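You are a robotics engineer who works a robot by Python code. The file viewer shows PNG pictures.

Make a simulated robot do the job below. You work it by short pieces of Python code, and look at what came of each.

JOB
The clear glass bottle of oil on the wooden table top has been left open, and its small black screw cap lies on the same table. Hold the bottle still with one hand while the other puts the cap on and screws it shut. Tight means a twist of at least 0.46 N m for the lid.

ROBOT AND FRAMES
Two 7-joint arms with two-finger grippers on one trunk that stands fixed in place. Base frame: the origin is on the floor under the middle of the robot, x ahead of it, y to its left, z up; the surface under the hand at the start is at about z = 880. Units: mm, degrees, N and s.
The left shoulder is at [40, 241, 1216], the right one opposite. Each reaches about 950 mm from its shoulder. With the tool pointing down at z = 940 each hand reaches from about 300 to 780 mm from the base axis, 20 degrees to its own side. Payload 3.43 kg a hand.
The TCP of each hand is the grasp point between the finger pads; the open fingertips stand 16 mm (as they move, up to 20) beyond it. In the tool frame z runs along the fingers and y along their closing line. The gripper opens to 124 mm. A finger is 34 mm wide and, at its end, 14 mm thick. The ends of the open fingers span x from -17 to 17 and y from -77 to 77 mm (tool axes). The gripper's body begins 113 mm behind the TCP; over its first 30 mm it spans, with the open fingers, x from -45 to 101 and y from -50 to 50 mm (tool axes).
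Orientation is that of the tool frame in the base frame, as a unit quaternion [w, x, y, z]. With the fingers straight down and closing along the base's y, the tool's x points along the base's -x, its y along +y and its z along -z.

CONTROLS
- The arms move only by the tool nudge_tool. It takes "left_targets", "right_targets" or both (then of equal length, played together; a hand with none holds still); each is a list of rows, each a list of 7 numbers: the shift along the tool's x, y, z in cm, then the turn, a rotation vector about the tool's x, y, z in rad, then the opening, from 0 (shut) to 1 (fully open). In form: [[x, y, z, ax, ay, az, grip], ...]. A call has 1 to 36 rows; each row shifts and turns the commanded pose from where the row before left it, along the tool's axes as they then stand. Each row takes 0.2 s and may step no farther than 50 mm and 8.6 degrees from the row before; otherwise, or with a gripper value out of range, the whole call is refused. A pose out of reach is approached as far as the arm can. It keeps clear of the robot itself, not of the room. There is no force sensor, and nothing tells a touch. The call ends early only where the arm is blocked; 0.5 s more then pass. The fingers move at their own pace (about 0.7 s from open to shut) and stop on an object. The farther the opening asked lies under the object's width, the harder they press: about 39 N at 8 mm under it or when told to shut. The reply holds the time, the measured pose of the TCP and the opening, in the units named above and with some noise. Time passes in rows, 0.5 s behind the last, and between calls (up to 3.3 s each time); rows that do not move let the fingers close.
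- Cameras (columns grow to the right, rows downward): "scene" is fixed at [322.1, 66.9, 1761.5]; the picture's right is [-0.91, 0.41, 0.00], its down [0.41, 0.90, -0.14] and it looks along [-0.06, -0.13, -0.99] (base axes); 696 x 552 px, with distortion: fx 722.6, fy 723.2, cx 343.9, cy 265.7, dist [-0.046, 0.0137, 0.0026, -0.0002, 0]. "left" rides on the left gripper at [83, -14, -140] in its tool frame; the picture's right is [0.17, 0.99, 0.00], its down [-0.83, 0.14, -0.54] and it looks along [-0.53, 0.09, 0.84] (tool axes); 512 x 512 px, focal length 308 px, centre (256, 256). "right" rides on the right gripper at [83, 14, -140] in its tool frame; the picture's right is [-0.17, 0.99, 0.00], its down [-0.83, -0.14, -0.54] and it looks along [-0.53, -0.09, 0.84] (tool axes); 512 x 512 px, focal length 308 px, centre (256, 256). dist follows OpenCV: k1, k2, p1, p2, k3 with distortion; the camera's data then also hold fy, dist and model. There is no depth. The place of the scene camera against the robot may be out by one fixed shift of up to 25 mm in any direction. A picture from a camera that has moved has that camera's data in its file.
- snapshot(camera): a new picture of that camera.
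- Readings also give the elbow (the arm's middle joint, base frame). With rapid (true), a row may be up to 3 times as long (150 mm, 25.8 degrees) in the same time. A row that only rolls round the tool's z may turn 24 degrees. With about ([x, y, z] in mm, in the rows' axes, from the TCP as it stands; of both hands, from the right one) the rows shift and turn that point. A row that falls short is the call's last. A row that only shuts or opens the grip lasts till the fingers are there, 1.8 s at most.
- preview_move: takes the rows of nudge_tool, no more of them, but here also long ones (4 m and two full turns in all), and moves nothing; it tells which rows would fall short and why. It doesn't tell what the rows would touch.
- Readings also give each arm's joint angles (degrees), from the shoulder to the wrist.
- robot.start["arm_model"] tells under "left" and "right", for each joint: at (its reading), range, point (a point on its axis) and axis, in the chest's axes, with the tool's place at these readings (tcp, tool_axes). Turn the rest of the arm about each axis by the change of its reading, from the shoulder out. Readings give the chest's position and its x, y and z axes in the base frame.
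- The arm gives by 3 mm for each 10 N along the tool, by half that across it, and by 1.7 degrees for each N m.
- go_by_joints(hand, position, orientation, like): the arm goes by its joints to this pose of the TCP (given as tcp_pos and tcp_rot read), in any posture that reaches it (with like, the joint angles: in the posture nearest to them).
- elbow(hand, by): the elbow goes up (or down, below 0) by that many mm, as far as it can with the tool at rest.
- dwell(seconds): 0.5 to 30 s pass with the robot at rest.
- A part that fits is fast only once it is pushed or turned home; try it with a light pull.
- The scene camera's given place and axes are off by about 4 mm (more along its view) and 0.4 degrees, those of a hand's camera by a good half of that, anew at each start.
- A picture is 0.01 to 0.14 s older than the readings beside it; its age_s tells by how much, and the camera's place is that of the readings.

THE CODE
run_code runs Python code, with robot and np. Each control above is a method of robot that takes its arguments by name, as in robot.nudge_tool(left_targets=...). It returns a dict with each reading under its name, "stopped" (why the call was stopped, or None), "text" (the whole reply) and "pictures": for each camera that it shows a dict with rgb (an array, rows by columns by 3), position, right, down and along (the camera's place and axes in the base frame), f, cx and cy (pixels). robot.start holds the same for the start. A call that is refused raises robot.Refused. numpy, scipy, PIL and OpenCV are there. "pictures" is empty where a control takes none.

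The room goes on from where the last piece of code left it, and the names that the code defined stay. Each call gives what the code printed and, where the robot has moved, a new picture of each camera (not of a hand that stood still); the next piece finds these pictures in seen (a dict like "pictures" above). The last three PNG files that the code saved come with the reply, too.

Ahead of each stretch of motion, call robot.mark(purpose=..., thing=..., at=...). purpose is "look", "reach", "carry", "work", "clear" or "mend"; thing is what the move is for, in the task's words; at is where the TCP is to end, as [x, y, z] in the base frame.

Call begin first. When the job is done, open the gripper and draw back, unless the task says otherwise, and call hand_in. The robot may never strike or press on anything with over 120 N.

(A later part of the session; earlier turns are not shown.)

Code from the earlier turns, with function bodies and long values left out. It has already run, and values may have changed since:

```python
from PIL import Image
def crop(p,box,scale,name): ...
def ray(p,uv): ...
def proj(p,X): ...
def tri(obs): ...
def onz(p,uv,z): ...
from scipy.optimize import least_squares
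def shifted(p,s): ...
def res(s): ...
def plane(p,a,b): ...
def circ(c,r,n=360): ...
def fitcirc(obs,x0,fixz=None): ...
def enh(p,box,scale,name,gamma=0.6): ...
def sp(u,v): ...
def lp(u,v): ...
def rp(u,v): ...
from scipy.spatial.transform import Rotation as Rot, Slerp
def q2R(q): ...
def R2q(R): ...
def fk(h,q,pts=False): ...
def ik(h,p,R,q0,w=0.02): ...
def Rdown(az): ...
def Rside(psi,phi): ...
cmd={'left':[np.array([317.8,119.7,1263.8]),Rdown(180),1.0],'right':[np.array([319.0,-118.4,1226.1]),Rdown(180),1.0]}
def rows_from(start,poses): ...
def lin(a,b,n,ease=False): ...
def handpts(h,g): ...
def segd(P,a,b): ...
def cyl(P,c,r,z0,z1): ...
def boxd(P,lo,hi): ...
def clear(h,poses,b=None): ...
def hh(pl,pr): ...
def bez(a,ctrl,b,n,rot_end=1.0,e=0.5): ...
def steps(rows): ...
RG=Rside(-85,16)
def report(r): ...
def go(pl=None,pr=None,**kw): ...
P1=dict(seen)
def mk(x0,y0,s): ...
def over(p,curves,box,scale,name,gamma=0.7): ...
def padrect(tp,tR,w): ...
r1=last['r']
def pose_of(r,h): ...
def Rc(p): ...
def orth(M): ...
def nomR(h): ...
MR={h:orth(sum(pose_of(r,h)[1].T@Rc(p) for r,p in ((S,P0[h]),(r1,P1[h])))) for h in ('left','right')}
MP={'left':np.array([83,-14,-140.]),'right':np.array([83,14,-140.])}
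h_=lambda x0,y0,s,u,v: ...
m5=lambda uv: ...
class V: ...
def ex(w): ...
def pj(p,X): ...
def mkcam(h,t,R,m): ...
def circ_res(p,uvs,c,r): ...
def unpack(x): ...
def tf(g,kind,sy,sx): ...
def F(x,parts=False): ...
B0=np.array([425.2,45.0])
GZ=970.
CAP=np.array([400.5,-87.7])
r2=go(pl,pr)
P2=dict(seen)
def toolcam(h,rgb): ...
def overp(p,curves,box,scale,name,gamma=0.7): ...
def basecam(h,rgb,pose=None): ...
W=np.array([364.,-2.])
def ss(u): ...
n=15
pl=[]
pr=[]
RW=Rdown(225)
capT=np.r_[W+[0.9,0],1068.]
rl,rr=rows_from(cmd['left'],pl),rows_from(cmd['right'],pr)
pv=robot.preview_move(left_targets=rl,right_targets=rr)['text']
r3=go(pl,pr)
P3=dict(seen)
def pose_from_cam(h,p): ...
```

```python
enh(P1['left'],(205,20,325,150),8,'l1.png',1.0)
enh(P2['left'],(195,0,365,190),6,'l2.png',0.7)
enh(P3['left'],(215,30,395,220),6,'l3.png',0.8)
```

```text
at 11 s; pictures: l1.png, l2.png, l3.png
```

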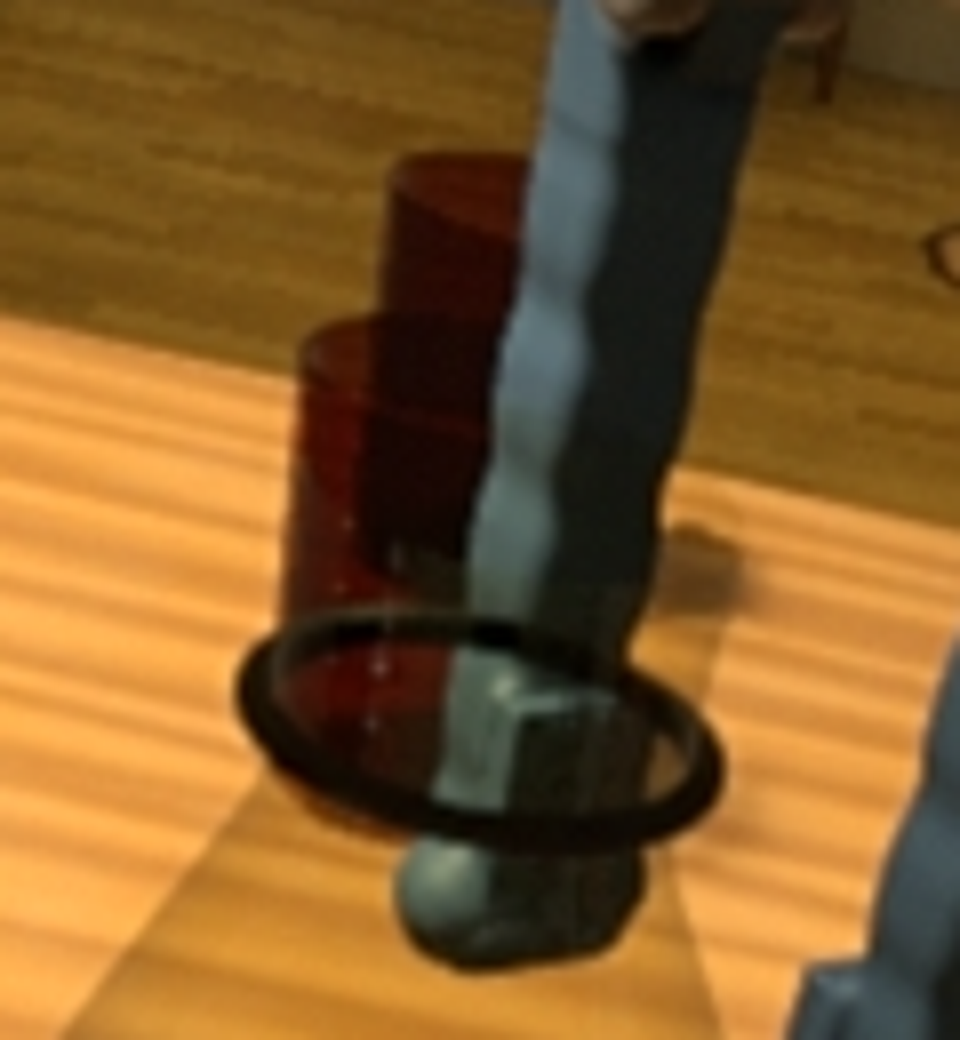

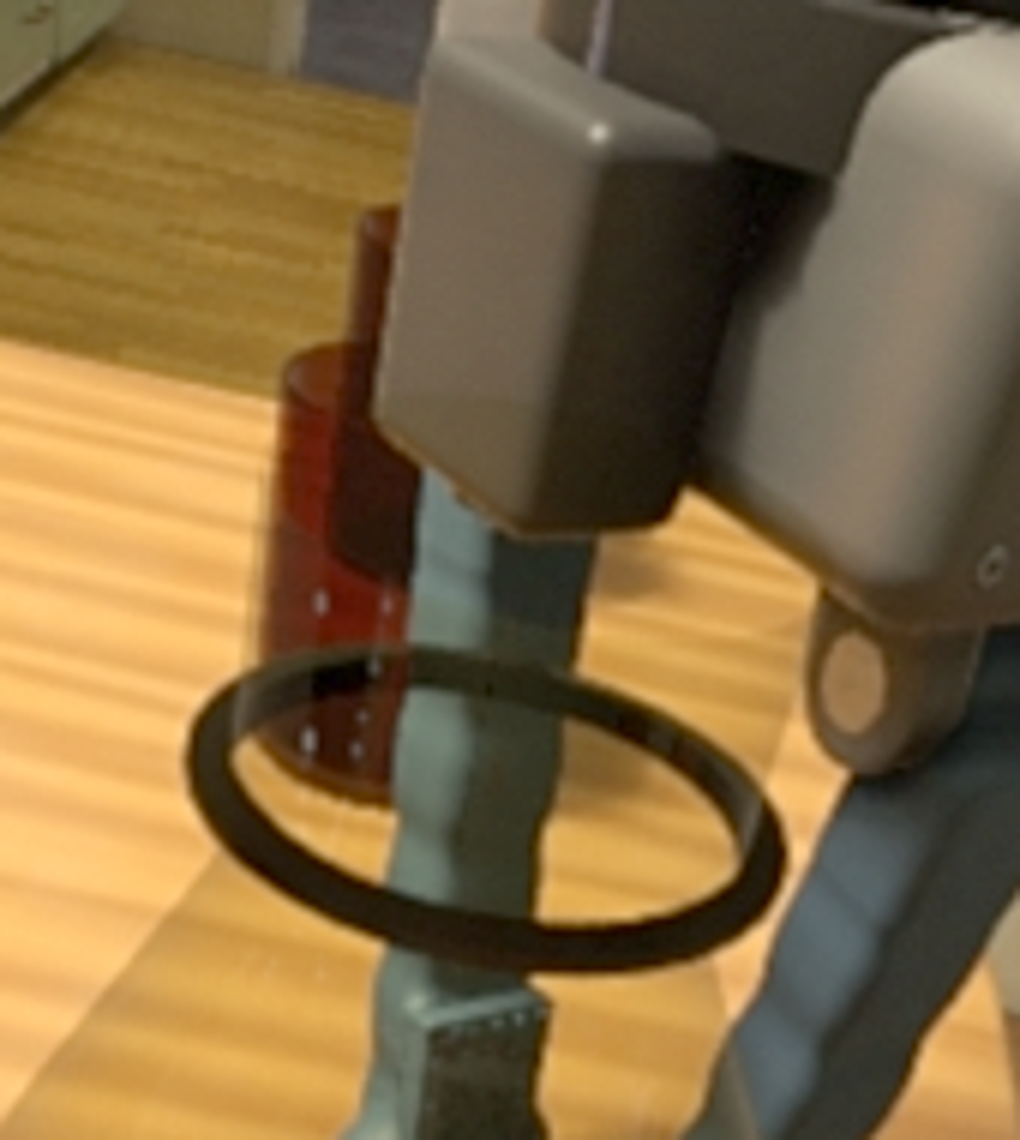

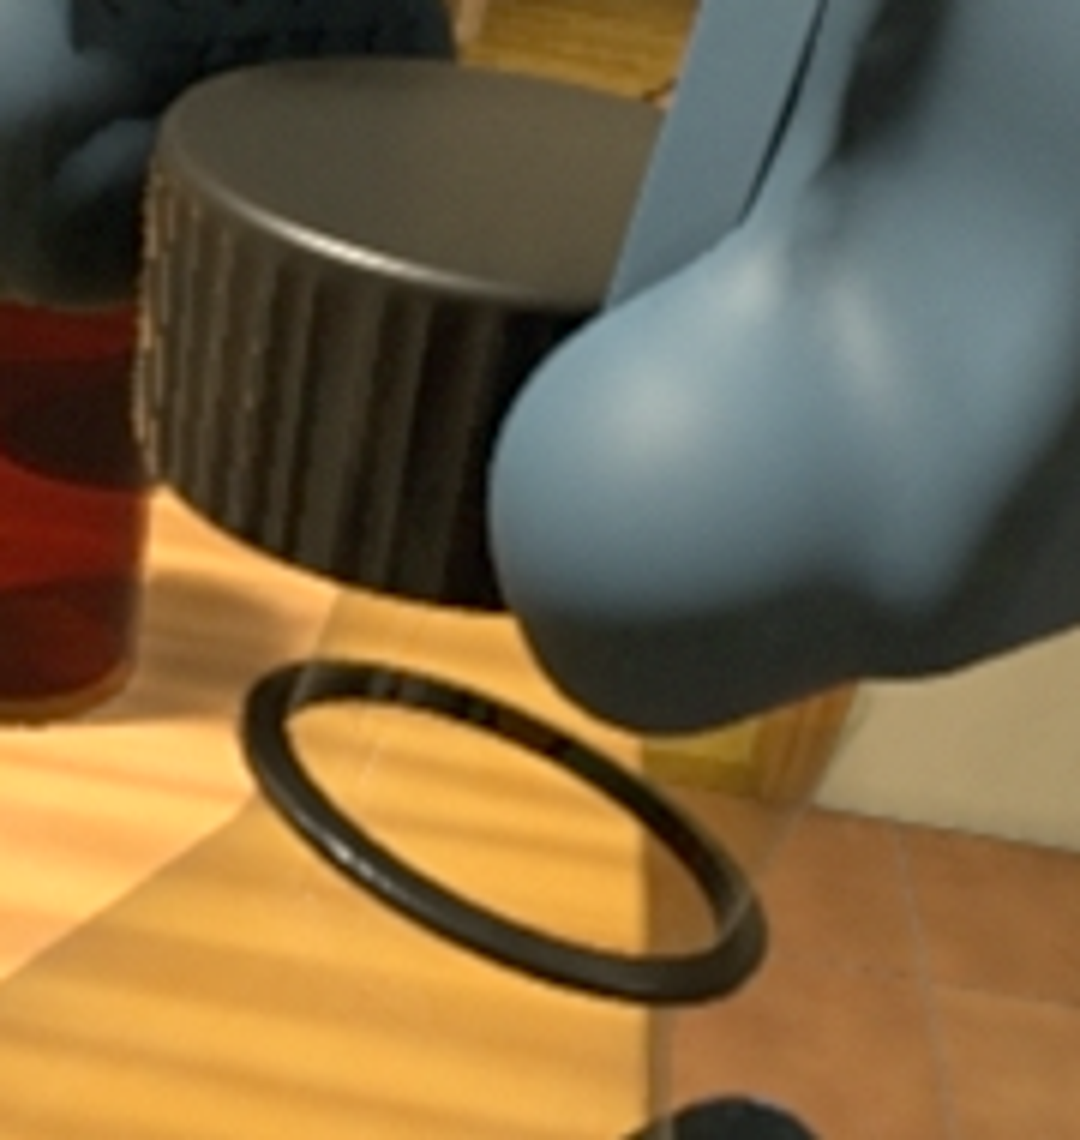

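```python
def hpose(r,h,p):
    t,R=pose_of(r,h); t2,R2=pose_from_cam(h,p); return (t+t2)/2,orth(R+R2)
HL3,HR3=hpose(r3,'left',P3['left']),hpose(r3,'right',P3['right'])
cL3=basecam('left',P3['left']['rgb'],HL3); cR3=basecam('right',P3['right']['rgb'],HR3)
cL2=basecam('left',P2['left']['rgb'],(np.array([425.8,45.3,970]),RG))
def frame(ax,ay):
    return Rot.from_rotvec(np.radians([ax,ay,0])).as_matrix()
def circ3(c,R,h,r,n=360): return circ([0,0,h],r,n)@R.T+c
def cres(p,uvs,X):
    Q=pj(p,X); n_=len(Q); o=[]; cen=Q.mean(0)
    for uv in uvs:
        i=np.argmin(((Q-uv)**2).sum(1)); t=Q[(i+1)%n_]-Q[i-1]; n=np.array([t[1],-t[0]])/np.linalg.norm(t)
        if n@(Q[i]-cen)<0:n=-n
        o.append(n@(np.array(uv)-Q[i]))
    return o
def sil(p,uvs,c,R,rad):
    o=[]
    for uv in uvs:
        d=Rc(p)@np.array([(uv[0]-255.5)/308.3,(uv[1]-255.5)/308.3,1]); n=np.cross(d,R[:,2]); n/=np.linalg.norm(n)
        o.append((abs(n@(p['position']-c))-rad)*308/np.linalg.norm(c+R[:,2]*70-p['position']))
    return o
# reference shape from L2 (upright)
a2=mk(195,0,6); ring2=[a2(210,765),a2(400,667),a2(600,712),a2(765,860),a2(600,950),a2(330,890)]
o=least_squares(lambda x:cres(cL2,ring2,circ(x[:3],17.15)),[426,45,1032]); print('ring2',o.x,o.fun)
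for z in (1044,1047,1050,1053): print(z,(pj(cL2,circ([426,45,z],15.5,360))+.5-[195,0])[:, 1].min()*6)
a3=mk(215,30,6); ring3=[a3(265,730),a3(350,682),a3(500,718),a3(660,815),a3(745,935),a3(670,980),a3(500,940),a3(340,850)]
q3=mk(130,20,3); base3=[q3(80,1000),q3(110,1080),q3(170,1125),q3(230,1137),q3(290,1122)]
sil3=[q3(85,950),q3(110,850),q3(350,1060),q3(450,930),q3(540,830)]
w3=mk(190,100,4); ringR=[w3(222,378),w3(260,335),w3(330,314),w3(390,340),w3(422,382)]
def f(x):
    c=x[:3];R=frame(*x[3:5])
    return np.r_[cres(cL3,ring3,circ3(c,R,152,17.15)),cres(cR3,ringR,circ3(c,R,152,17.15)),sil(cL3,sil3,c,R,31.7),0.5*np.array(cres(cL3,base3,circ3(c,R,x[5],31.5))),(x[5]-2)*0.3]
o=least_squares(f,[390,20,885,10,-10,2]); print(o.x,o.fun)
c3=o.x[:3];Rb3=frame(*o.x[3:5]); print('axis',Rb3[:,2],np.degrees(np.arccos(Rb3[2,2])),'lowest',circ3(c3,Rb3,0,31.6)[:,2].min(),'ring',c3+Rb3[:,2]*152,'rim',c3+Rb3[:,2]*168,'rim top',circ3(c3,Rb3,168,15.5)[:,2].max())
print('TCP in bottle frame',Rb3.T@(HL3[0]-c3),'bottle axis in tool',HL3[1].T@Rb3[:,2],'was',RG.T@[0,0,1])
overp(cL3,[(circ3(c3,Rb3,152,17.15,60),(0,255,0)),(circ3(c3,Rb3,168,15.5,60),(255,0,255)),(circ3(c3,Rb3,0,31.6,60),(255,0,0)),(circ3(c3,Rb3,90,31.6,60),(255,255,0)),(circ([0,0,22],18.5,60)@HR3[1].T+HR3[0],(0,255,255)),(circ([0,0,7.5],18.5,60)@HR3[1].T+HR3[0],(0,255,255))],(130,20,400,420),3,'l.png',0.6)
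overp(cL2,[(circ([426,45,z],15.5,60),col) for z,col in((1047,(255,0,0)),(1050,(0,255,0)))],(195,0,365,190),6,'l2.png',0.7)
```

```text
ring2 [ 426.66   45.12 1031.71] [ 0.53 -0.31 -0.92  0.67 -0.63 -0.43]
1044 479.6951465078663
1047 426.093260888439
1050 370.20355434375983
1053 311.85183938329124
[392.87  24.87 885.75   8.75 -14.22   6.42] [ 1.08  0.49  0.88  0.59  0.21 -0.62  0.3   1.78  0.81  0.66  1.04  0.32
  0.35  0.25  2.68  0.26  0.38  3.27 -0.54 -0.56 -0.37 -0.08  0.23  1.33]
axis [-0.24 -0.15  0.96] 16.694770304583365 lowest 876.6749218090442 ring [ 355.69    1.99 1031.35] rim [ 351.77   -0.42 1046.67] rim top 1051.1237491956756
TCP in bottle frame [  0.98  -8.67 100.8 ] bottle axis in tool [ 0.97  0.21 -0.15] was [ 0.96 -0.   -0.28]
at 11 s; pictures: l.png, l2.png
```

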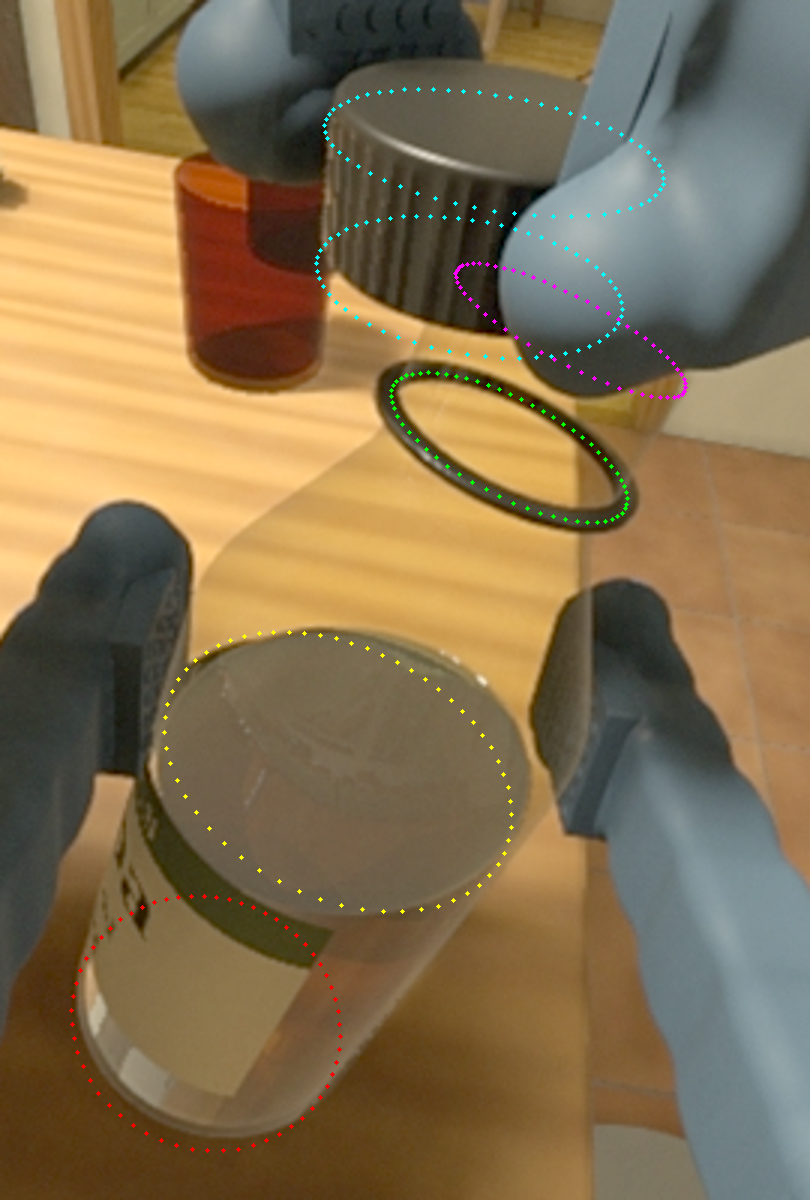

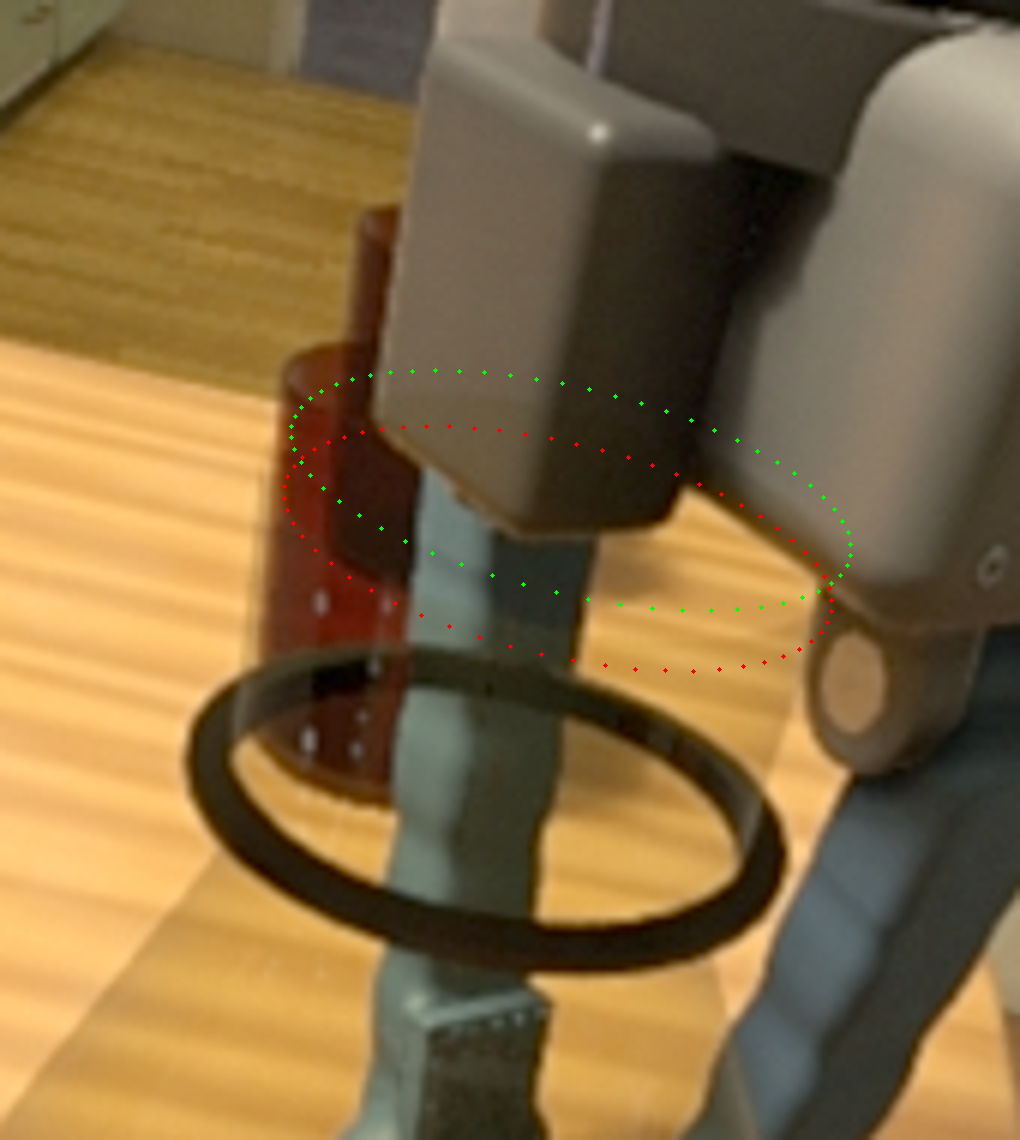

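```python
n=9; pl=[];pr=[]
a0=cmd['left'][0].copy(); b0=cmd['right'][0].copy()
tL=np.array([394.2,18.0,972.]); tR=np.array([394.3,25.3,1088.])
for i in range(1,n+1):
    s=ss((i-1)/8); pl.append((a0+(tL-a0)*s+[0,0,3*np.sin(np.pi*s)],RG,0.0))
    s2=ss((i-2)/7); pr.append((np.r_[b0[:2]+(tR-b0)[:2]*s2,b0[2]+(tR[2]-b0[2])*ss(i/3)],RW,0.0))
print(clear('right',[(p,R,.3) for p,R,_ in pr]),clear('left',[(p,R,.55) for p,R,_ in pl]))
robot.mark(purpose='mend',thing='bottle of oil: stand it upright again, cap lifted clear',at=[float(v) for v in tL])
r4=go(pl,pr); print(r4['text'][-200:])
```

```text
{'lever': 42.9, 'ball': 74.2, 'axle': 42.2, 'hopper': 34.4, 'box': 84.4, 'table': 170.2, 'plate': 169.8} {'lever': 58.1, 'ball': 145.8, 'axle': 47.1, 'hopper': 93.7, 'box': 61.8, 'table': 62.2, 'plate': 56.2}
left pos [393.4  17.9 972.5] err [-0.8 -0.1  0.5] rot err(base) [-0.60 0.41 0.15] az -83.2 open 60.4 q [59.8, 59.8, -87.4, 125.4, -50.8, 20.8, -79.2] elbow [222.7, 543.1, 1111.6]
right pos [ 394.    24.8 1088.1] err [-0.3 -0.5  0.1] rot err(base) [-0.32 -0.13 0.13] az -134.9 open 36.9 q [106.0, 15.3, -87.5, 108.8, -109.7, 111.6, -167.4] elbow [386.2, -306.7, 1316.7]
stopped None clock 12.8
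's z of: [110.0, -350.0]
right joints allow a turn about the tool's z of: [360.0, 0.0]
chest position: [-0.9, 0.3, 1215.6]
chest axes: [[1.0, -0.0001, 0.0002], [0.0001, 1.0, 0.0], [-0.0002, 0.0, 1.0]]
at 13 s; pictures: scene, right, left
```

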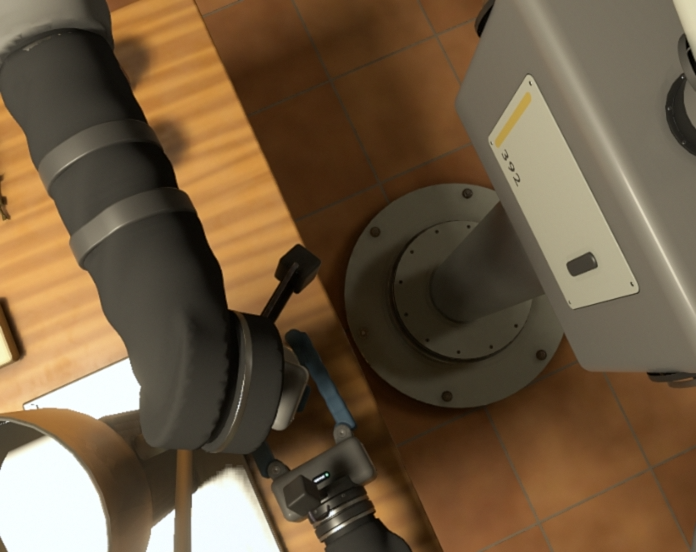

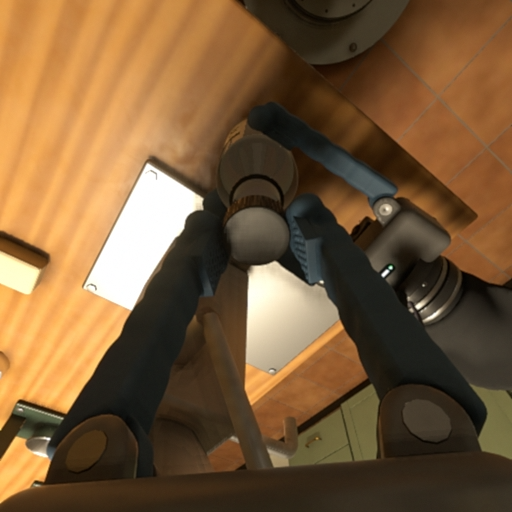

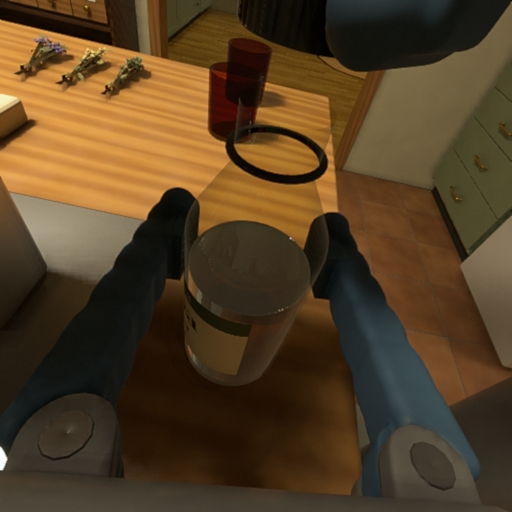

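```python
P4=dict(seen)
HL4,HR4=hpose(r4,'left',P4['left']),hpose(r4,'right',P4['right']); print(HL4[0],HR4[0])
cL4=basecam('left',P4['left']['rgb'],HL4); cR4=basecam('right',P4['right']['rgb'],HR4)
enh(P4['left'],(205,0,365,200),6,'l.png',0.8)
enh(P4['left'],(165,190,345,400),5,'l2.png',0.5)
enh(P4['right'],(195,100,325,280),7,'r.png',0.5)
```

```text
[393.49  16.95 972.91] [ 394.65   24.93 1088.24]
at 13 s; pictures: l.png, l2.png, r.png
```

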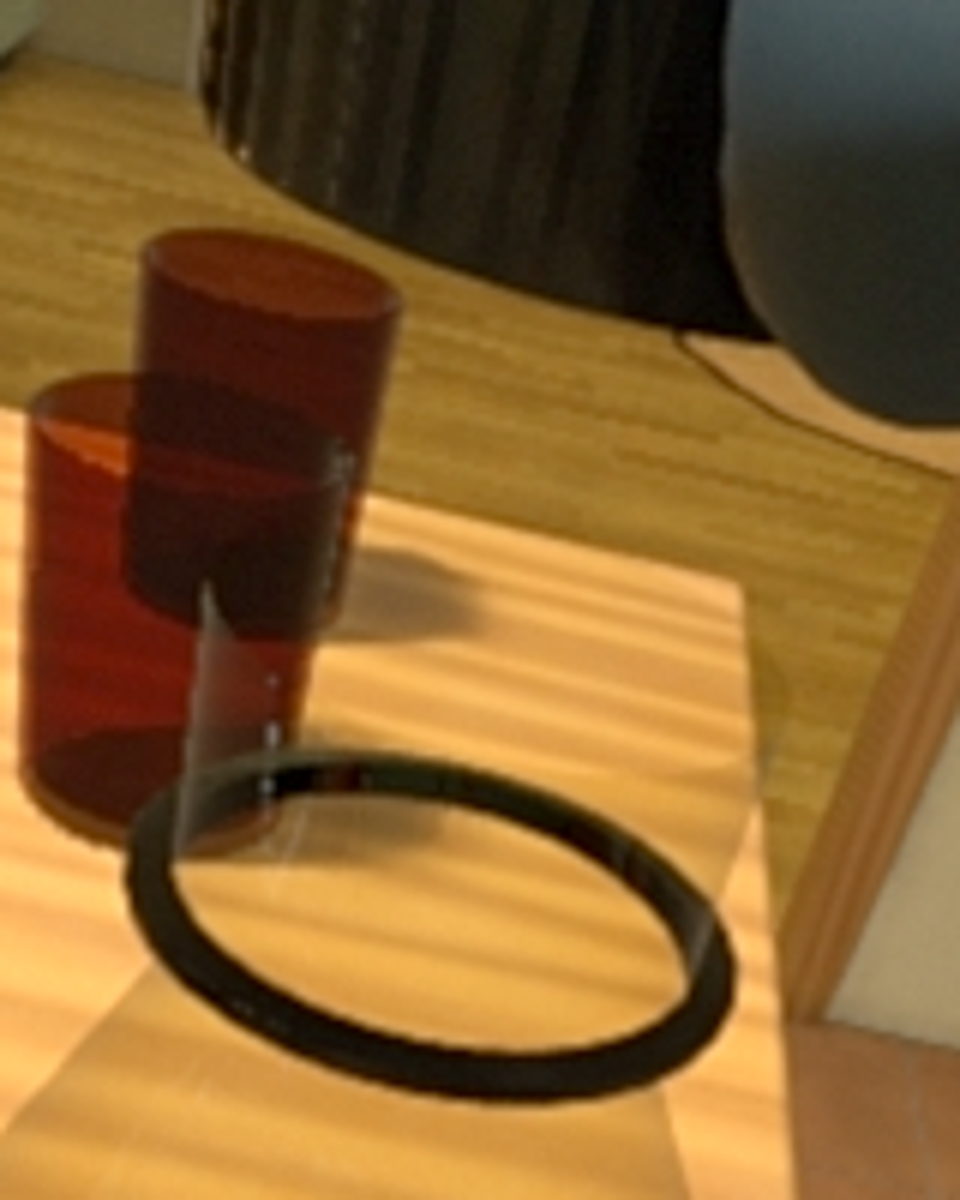

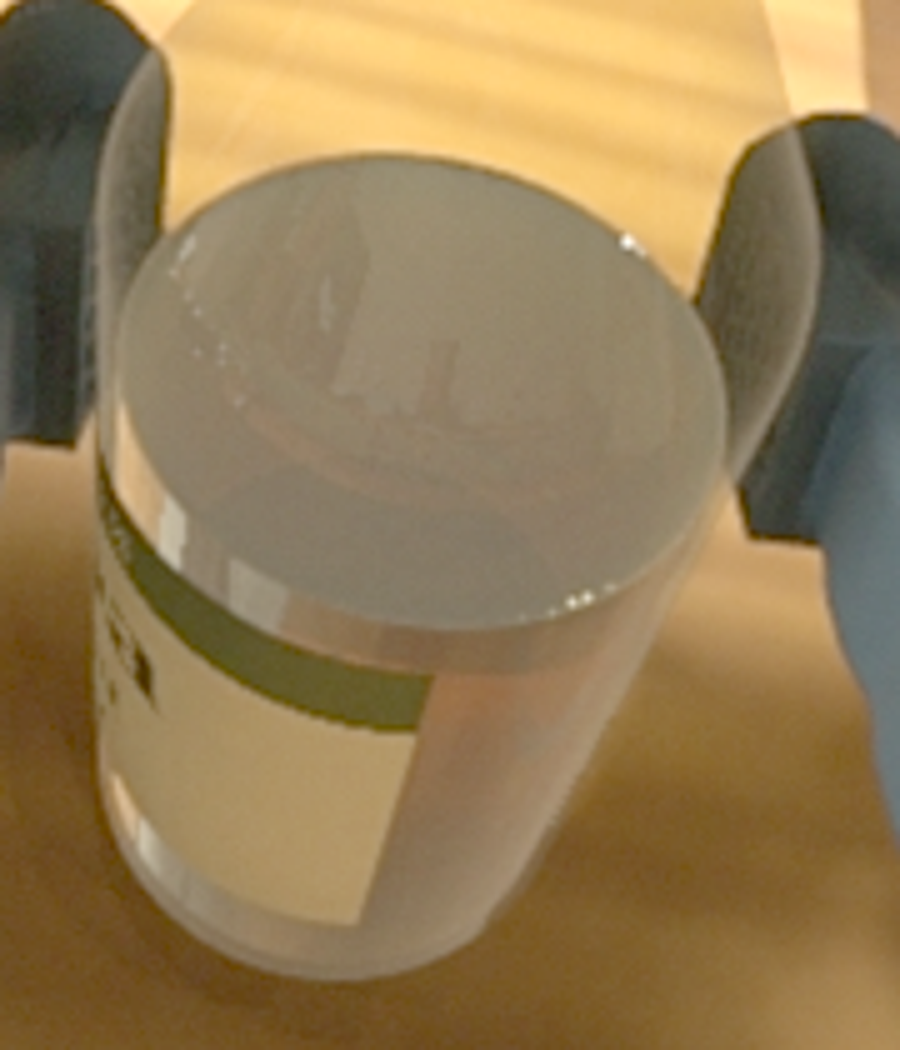

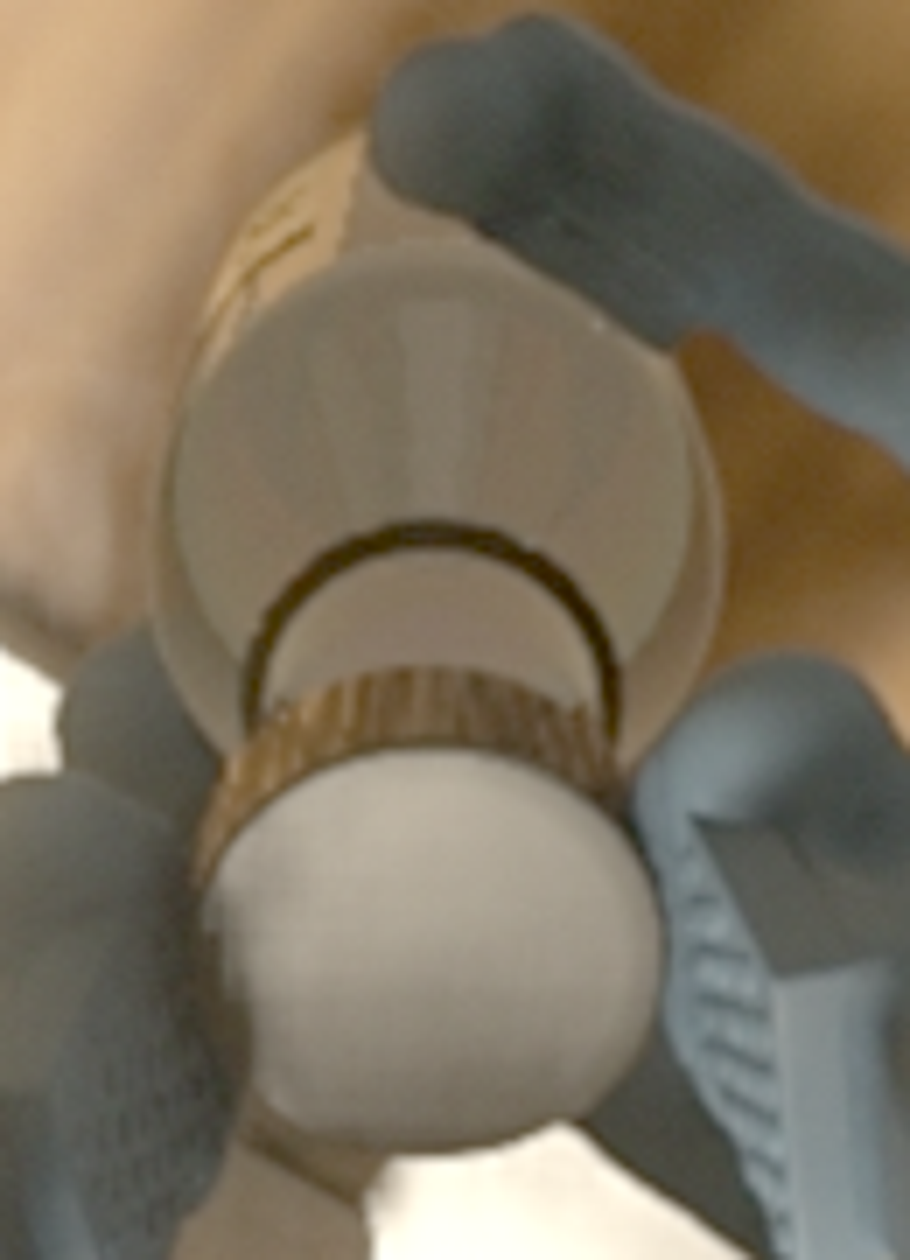

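```python
from scipy.ndimage import map_coordinates, gaussian_filter
def gray(p): return p['rgb'].astype(float).mean(2)
def ringpts(p,X,half=6,thr=None):
    # centre of the dark band across the projected curve X
    G=p['rgb'].astype(float)[...,0]; Q=pj(p,X); out=[]
    for i in range(len(Q)):
        t=Q[(i+1)%len(Q)]-Q[i-1]; n=np.array([t[1],-t[0]])/np.linalg.norm(t)
        s=np.arange(-half,half+.01,.25); v=map_coordinates(G,[Q[i,1]+s*n[1],Q[i,0]+s*n[0]],order=1)
        k=np.argmin(v); lo=v[k]; l=v[:k+1].max(); r=v[k:].max()
        if min(l,r)-lo<(thr or 35): continue
        a=k
        while a>0 and v[a]<(lo+l)/2: a-=1
        b=k
        while b<len(s)-1 and v[b]<(lo+r)/2: b+=1
        out.append(Q[i]+n*(s[a]+s[b])/2)
    return out
a4=mk(205,0,6); q4=mk(165,190,5); w4=mk(195,100,7)
ring4=[a4(150,870),a4(330,770),a4(520,800),a4(712,970),a4(530,1077),a4(300,1028)]
ringR4=[w4(253,700),w4(310,580),w4(430,535),w4(550,580),w4(610,700)]
base4=[q4(105,810),q4(160,905),q4(240,960),q4(340,980),q4(430,962),q4(480,928)]
sil4=[q4(95,500),q4(97,720),q4(560,815),q4(640,665),q4(720,510)]
silR4=[w4(160,480),w4(205,320)]
def f(x):
    c=x[:3];R=frame(*x[3:5])
    return np.r_[cres(cL4,ring4,circ3(c,R,152,17.15)),cres(cR4,ringR4,circ3(c,R,152,17.15)),sil(cL4,sil4,c,R,x[6]),0.7*np.array(cres(cL4,base4,circ3(c,R,x[5],x[6]-0.3))),(x[5]-2)*0.2]
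o=least_squares(f,[394,25,880,0,0,2,31.7]); print(o.x,o.fun)
c4=o.x[:3];Rb4=frame(*o.x[3:5]); print('axis',Rb4[:,2],'ring',c4+Rb4[:,2]*152,'rim',c4+Rb4[:,2]*168.5)
enh(P2['left'],(165,190,345,400),5,'l2.png',0.5)
overp(cL4,[(circ3(c4,Rb4,152,17.15,60),(0,255,0)),(circ3(c4,Rb4,168.5,15.7,60),(255,0,255)),(circ([0,0,22],18.5,90)@HR4[1].T+HR4[0],(0,255,255)),(circ([0,0,20],18.5,90)@HR4[1].T+HR4[0],(255,255,0))],(205,0,365,200),6,'l.png',0.8)
```

```text
[393.2   23.96 878.87   0.12  -0.02   2.04  33.26] [ 0.69 -0.32  0.12  0.69 -0.09  0.09  0.53  0.23  0.17 -0.02  0.54  0.24
 -0.09 -0.23  0.11 -0.04  0.04 -0.17 -0.12  0.06  0.31 -0.1   0.01]
axis [-0. -0.  1.] ring [ 393.16   23.66 1030.87] rim [ 393.16   23.62 1047.37]
at 13 s; pictures: l2.png, l.png
```

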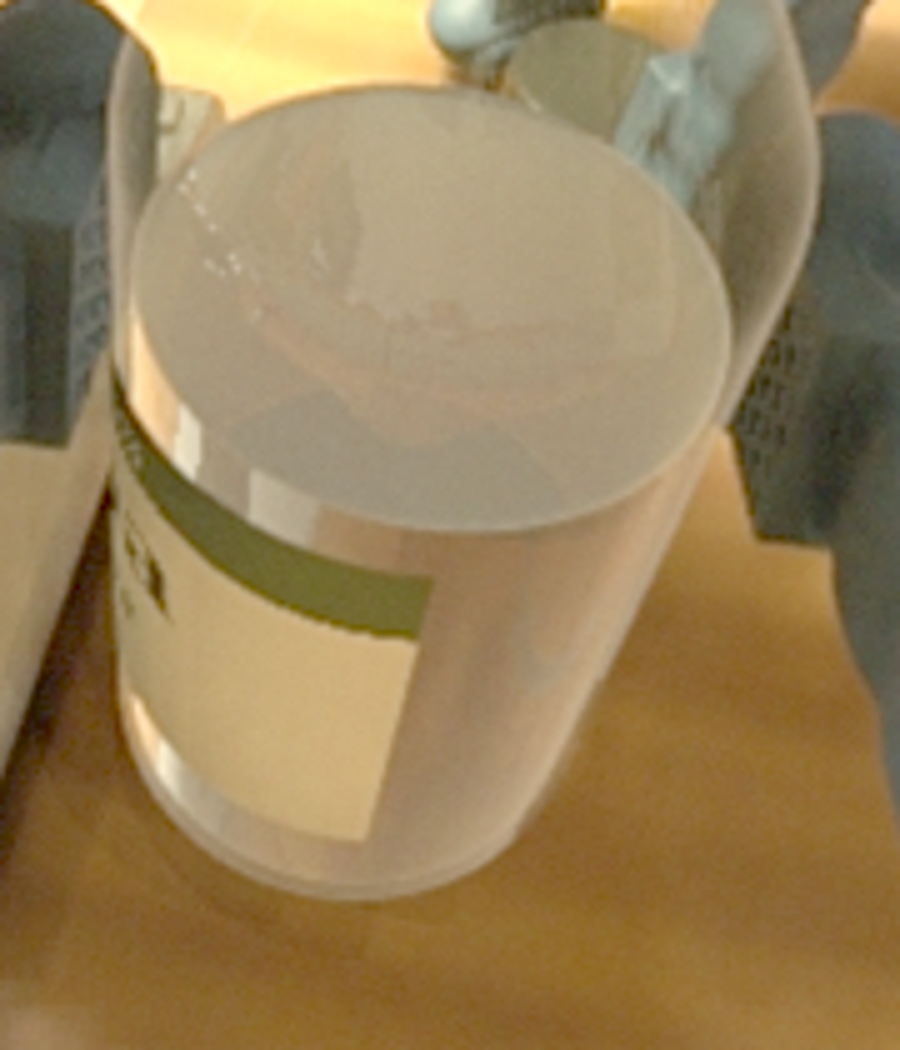

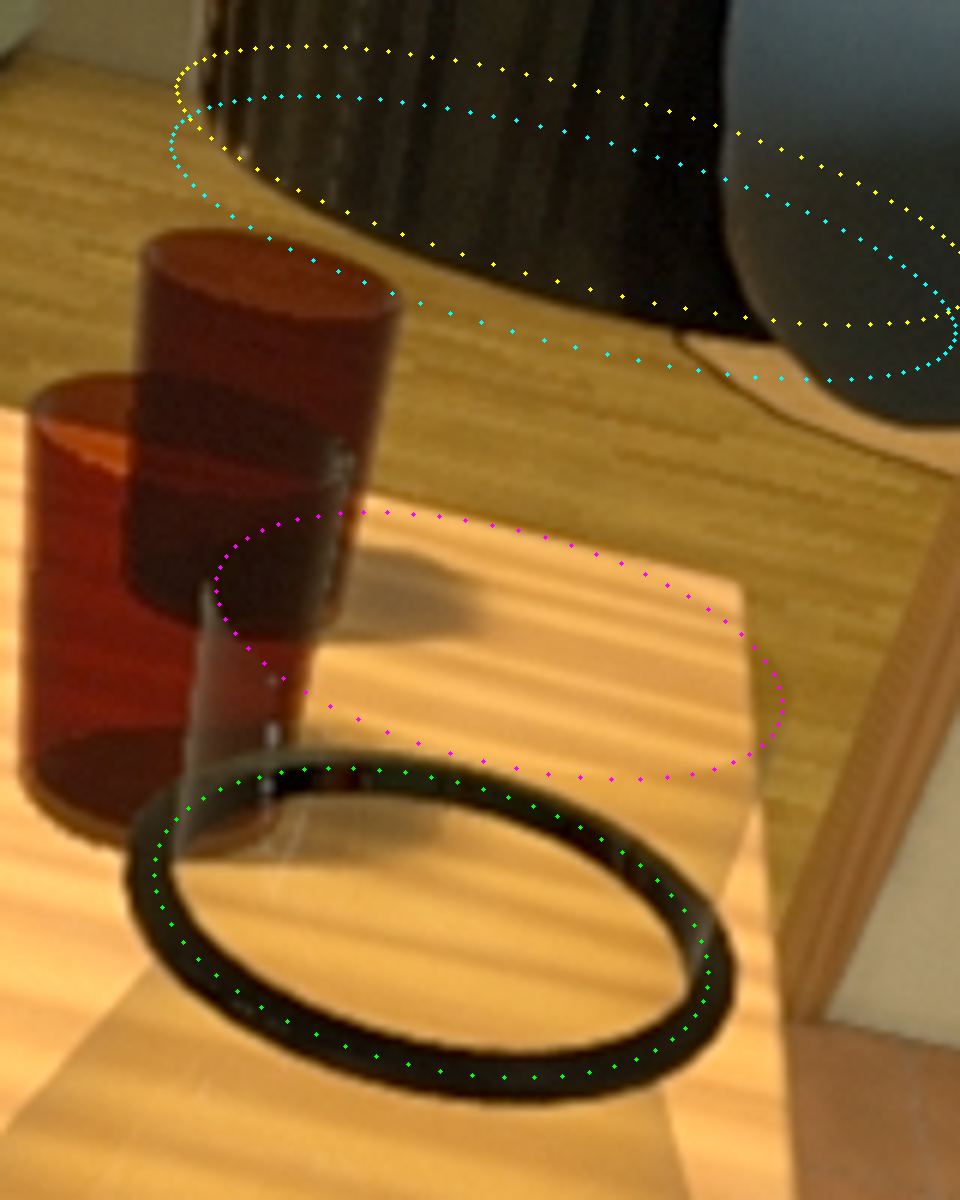

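```python
capRtop=[w4(203,930),w4(280,800),w4(430,745),w4(590,805),w4(667,945),w4(590,1110),w4(420,1157),w4(280,1115)]
capRbot=[w4(430,667),w4(280,705),w4(575,712)]
capLbot=[a4(207,115),a4(250,170),a4(350,228),a4(500,285),a4(650,325),a4(750,340)]
def f(x):
    c=x[:3];R=frame(*x[3:5])
    return np.r_[cres(cR4,capRtop,circ3(c,R,x[5],x[6]-0.3)),cres(cR4,capRbot,circ3(c,R,0,x[6])),cres(cL4,capLbot,circ3(c,R,0,x[6])),sil(cL4,[a4(198,20),a4(199,80)],c-[0,0,65],R,x[6]),(x[5]-15)/2,(x[6]-18.6)/0.2]
o=least_squares(f,[394,25,1067,0,0,15,18.6]); print(o.x,o.fun); print(np.sqrt(np.diag(np.linalg.inv(o.jac.T@o.jac)))*0.5)
cc=o.x[:3];Rcap=frame(*o.x[3:5]); print('in tool',HR4[1].T@(cc-HR4[0]))
def side(pa,pb):
    box=(195,170,320,290)
    A=[np.array(Image.fromarray((255*(p['rgb'][box[1]:box[3],box[0]:box[2]]/255)**0.5).astype(np.uint8)).resize((625,600),Image.BICUBIC)) for p in (pa,pb)]
    Image.fromarray(np.hstack(A)).save('cmp.png')
side(P2['right'],P4['right'])
for az in (225,180,135,100,90,80,70):
    print(az,clear('right',[(np.array([393.5,24,1056.]),Rdown(az),0.3)]),round(hh([(cmd['left'][0],RG,.5)],[(np.array([393.5,24,1054.]),Rdown(az),0.45)]),1))
```

```text
[ 393.07   23.41 1067.62   -1.26    0.47   14.92   18.76] [-1.04 -0.26  0.75 -0.24  0.    0.56 -0.31  0.17 -0.1   1.36  0.22  0.57
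 -0.1  -0.24 -0.16  0.2   0.02  0.52 -0.31 -0.04  0.79]
[0.12 0.21 0.17 0.67 0.18 0.35 0.06]
in tool [ 2.2   0.16 20.62]
225 {'lever': 42.0, 'ball': 75.3, 'axle': 42.7, 'hopper': 35.6, 'box': 78.6, 'table': 153.0, 'plate': 144.1} 31.3
180 {'lever': 33.1, 'ball': 62.1, 'axle': 48.9, 'hopper': 48.8, 'box': 108.6, 'table': 153.0, 'plate': 149.7} 20.5
135 {'lever': 24.3, 'ball': 75.9, 'axle': 25.9, 'hopper': 32.6, 'box': 78.5, 'table': 153.0, 'plate': 144.1} 30.7
100 {'lever': 24.4, 'ball': 61.8, 'axle': 29.4, 'hopper': 42.0, 'box': 72.8, 'table': 153.0, 'plate': 144.4} 34.5
90 {'lever': 25.3, 'ball': 58.5, 'axle': 26.2, 'hopper': 39.6, 'box': 75.1, 'table': 153.0, 'plate': 145.2} 34.4
80 {'lever': 19.9, 'ball': 49.9, 'axle': 25.9, 'hopper': 38.0, 'box': 72.8, 'table': 153.0, 'plate': 144.4} 32.2
70 {'lever': 7.9, 'ball': 46.2, 'axle': 28.5, 'hopper': 33.0, 'box': 72.2, 'table': 153.0, 'plate': 143.9} 30.5
at 13 s; pictures: cmp.png
```

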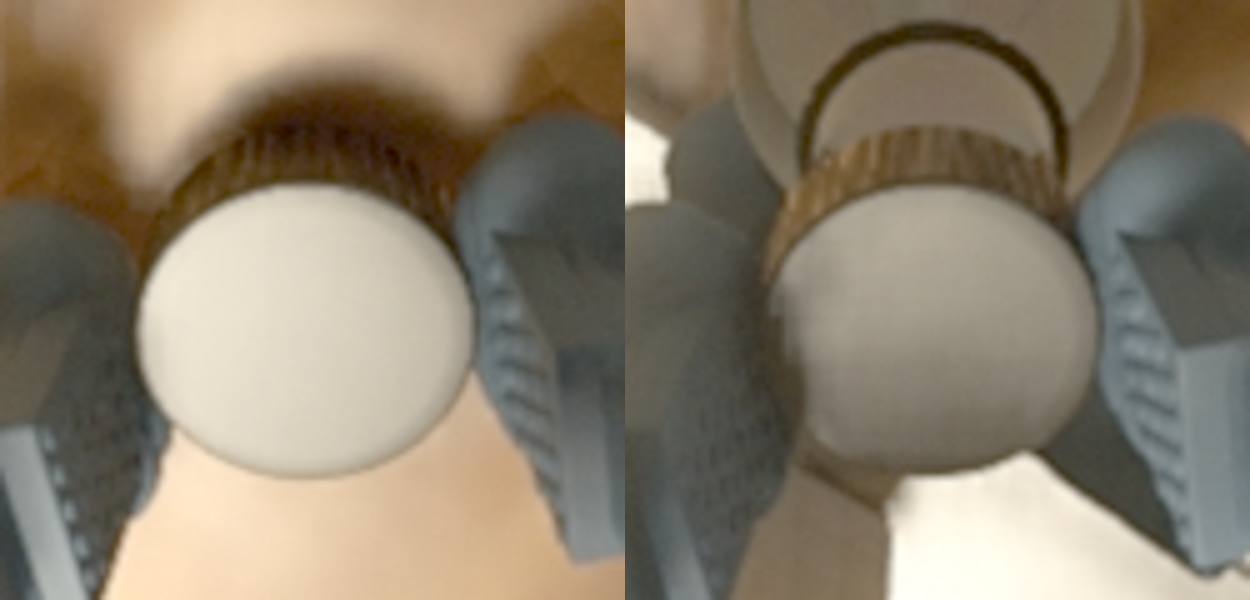

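```python
b0=cmd['right'][0].copy(); t=b0+[0.1,0.25,0]; t[2]=1059.0
zs=[1082,1075,1069,1065,1061.5,1059]
pr=[(np.r_[t[:2],z],RW,0.0) for z in zs]
robot.mark(purpose='carry',thing='screw cap onto the neck of the bottle',at=[float(v) for v in t])
r5=go(None,pr)
def look(tag=''):
    P={h:robot.snapshot(camera=h)['pictures'][h] for h in ('left','right')}
    for h in P:
        t,R=pose_from_cam(h,P[h]); print(h,'cam-pose err',t-cmd[h][0],np.degrees(Rot.from_matrix(R@cmd[h][1].T).as_rotvec()))
    enh(P['left'],(160,0,400,230),4,'l.png',0.6)
    return P
P5=look()
```

```text
left pos [393.4  17.6 975.1] err [-0.8 -0.4  3.1] rot err(base) [-0.53 0.25 0.08] az -83.9 open 60.4 q [59.7, 59.9, -87.2, 125.4, -50.8, 20.7, -79.4] elbow [218.2, 540.8, 1108.8]
right pos [ 393.5   25.4 1060.1] err [-0.9  -0.15  1.1 ] rot err(base) [-0.26 0.02 0.13] az -134.9 open 36.9 q [102.7, 15.2, -88.5, 109.9, -112.5, 110.1, -165.7] elbow [391.2, -304.0, 1295.3]
stopped None clock 14.4
left cam-pose err [-0.59 -0.38  1.07] [-0.62  0.27  0.24]
right cam-pose err [ 1.3  -0.44  0.8 ] [-0.15 -0.11  0.07]
at 14 s; pictures: scene, right, l.png
```

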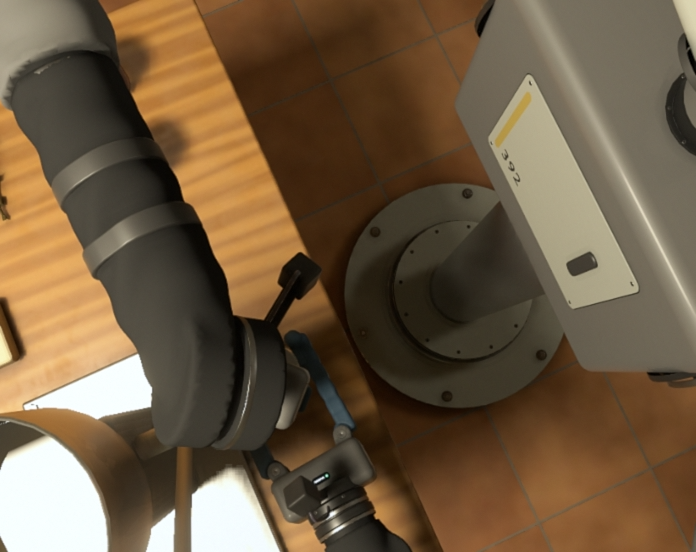

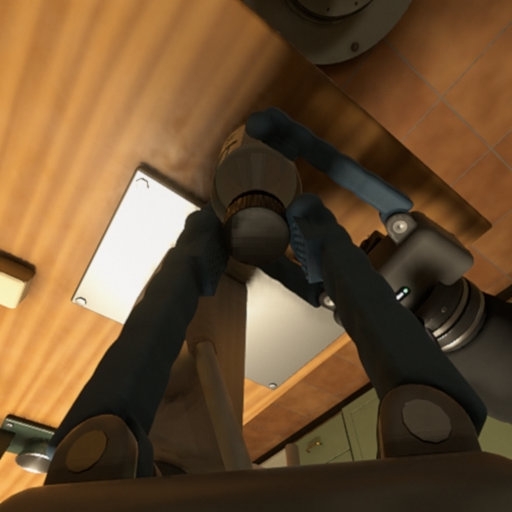

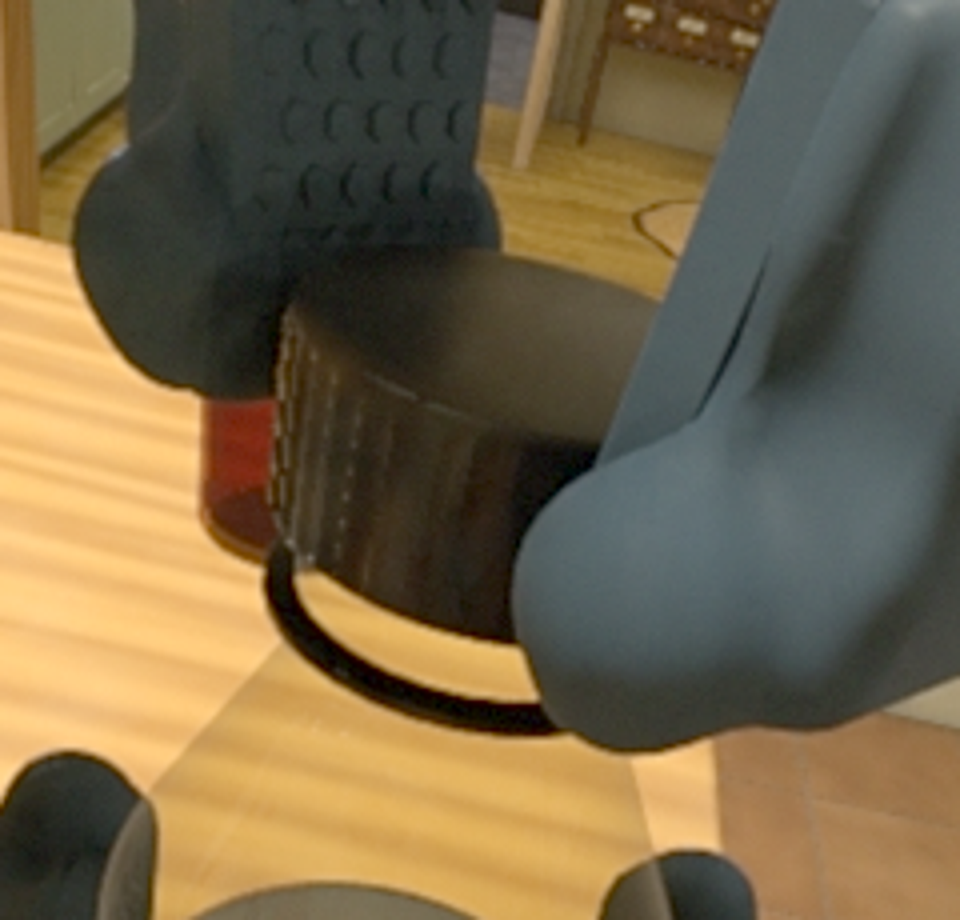

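```python
cL=basecam('left',P5['left']['rgb'],HL4)
a5=mk(160,0,4)
ring5=[a5(280,580),a5(320,650),a5(400,698),a5(480,717),a5(540,720)]
bot5=[a5(300,563),a5(340,588),a5(400,617),a5(460,636),a5(515,645)]
top5=[a5(400,397),a5(470,420),a5(560,442),a5(430,246),a5(540,258),a5(650,297),a5(287,312)]
o=least_squares(lambda x:cres(cL,ring5,circ([x[0],23.65,x[1]],17.15)),[393,1031]); print('ring',o.x,o.fun)
o=least_squares(lambda x:cres(cL,bot5,circ([x[0],23.65,x[1]],18.7)),[393,1038]); print('cap bottom',o.x,o.fun)
o=least_squares(lambda x:cres(cL,top5,circ(x,18.2)),[393,24,1052]); print('cap top',o.x,o.fun)
overp(cL,[(circ([393.16,23.65,1030.9],17.15,60),(0,255,0)),(circ([393.16,23.65,1038.6],18.7,60),(0,255,255)),(circ([393.16,23.65,1053.6],18.7,60),(255,255,0))],(200,40,360,200),6,'l.png',0.5)
side(P2['right'],P5['right'])
```

```text
ring [ 393.37 1030.64] [ 0.07 -0.24  0.28 -0.07 -0.01]
cap bottom [ 394.24 1038.42] [ 0.34 -0.37 -0.2   0.11  0.15]
cap top [ 394.07   27.26 1055.09] [ 0.24 -0.38 -0.05 -0.79  0.51  0.16  0.16]
at 14 s; pictures: l.png, cmp.png
```

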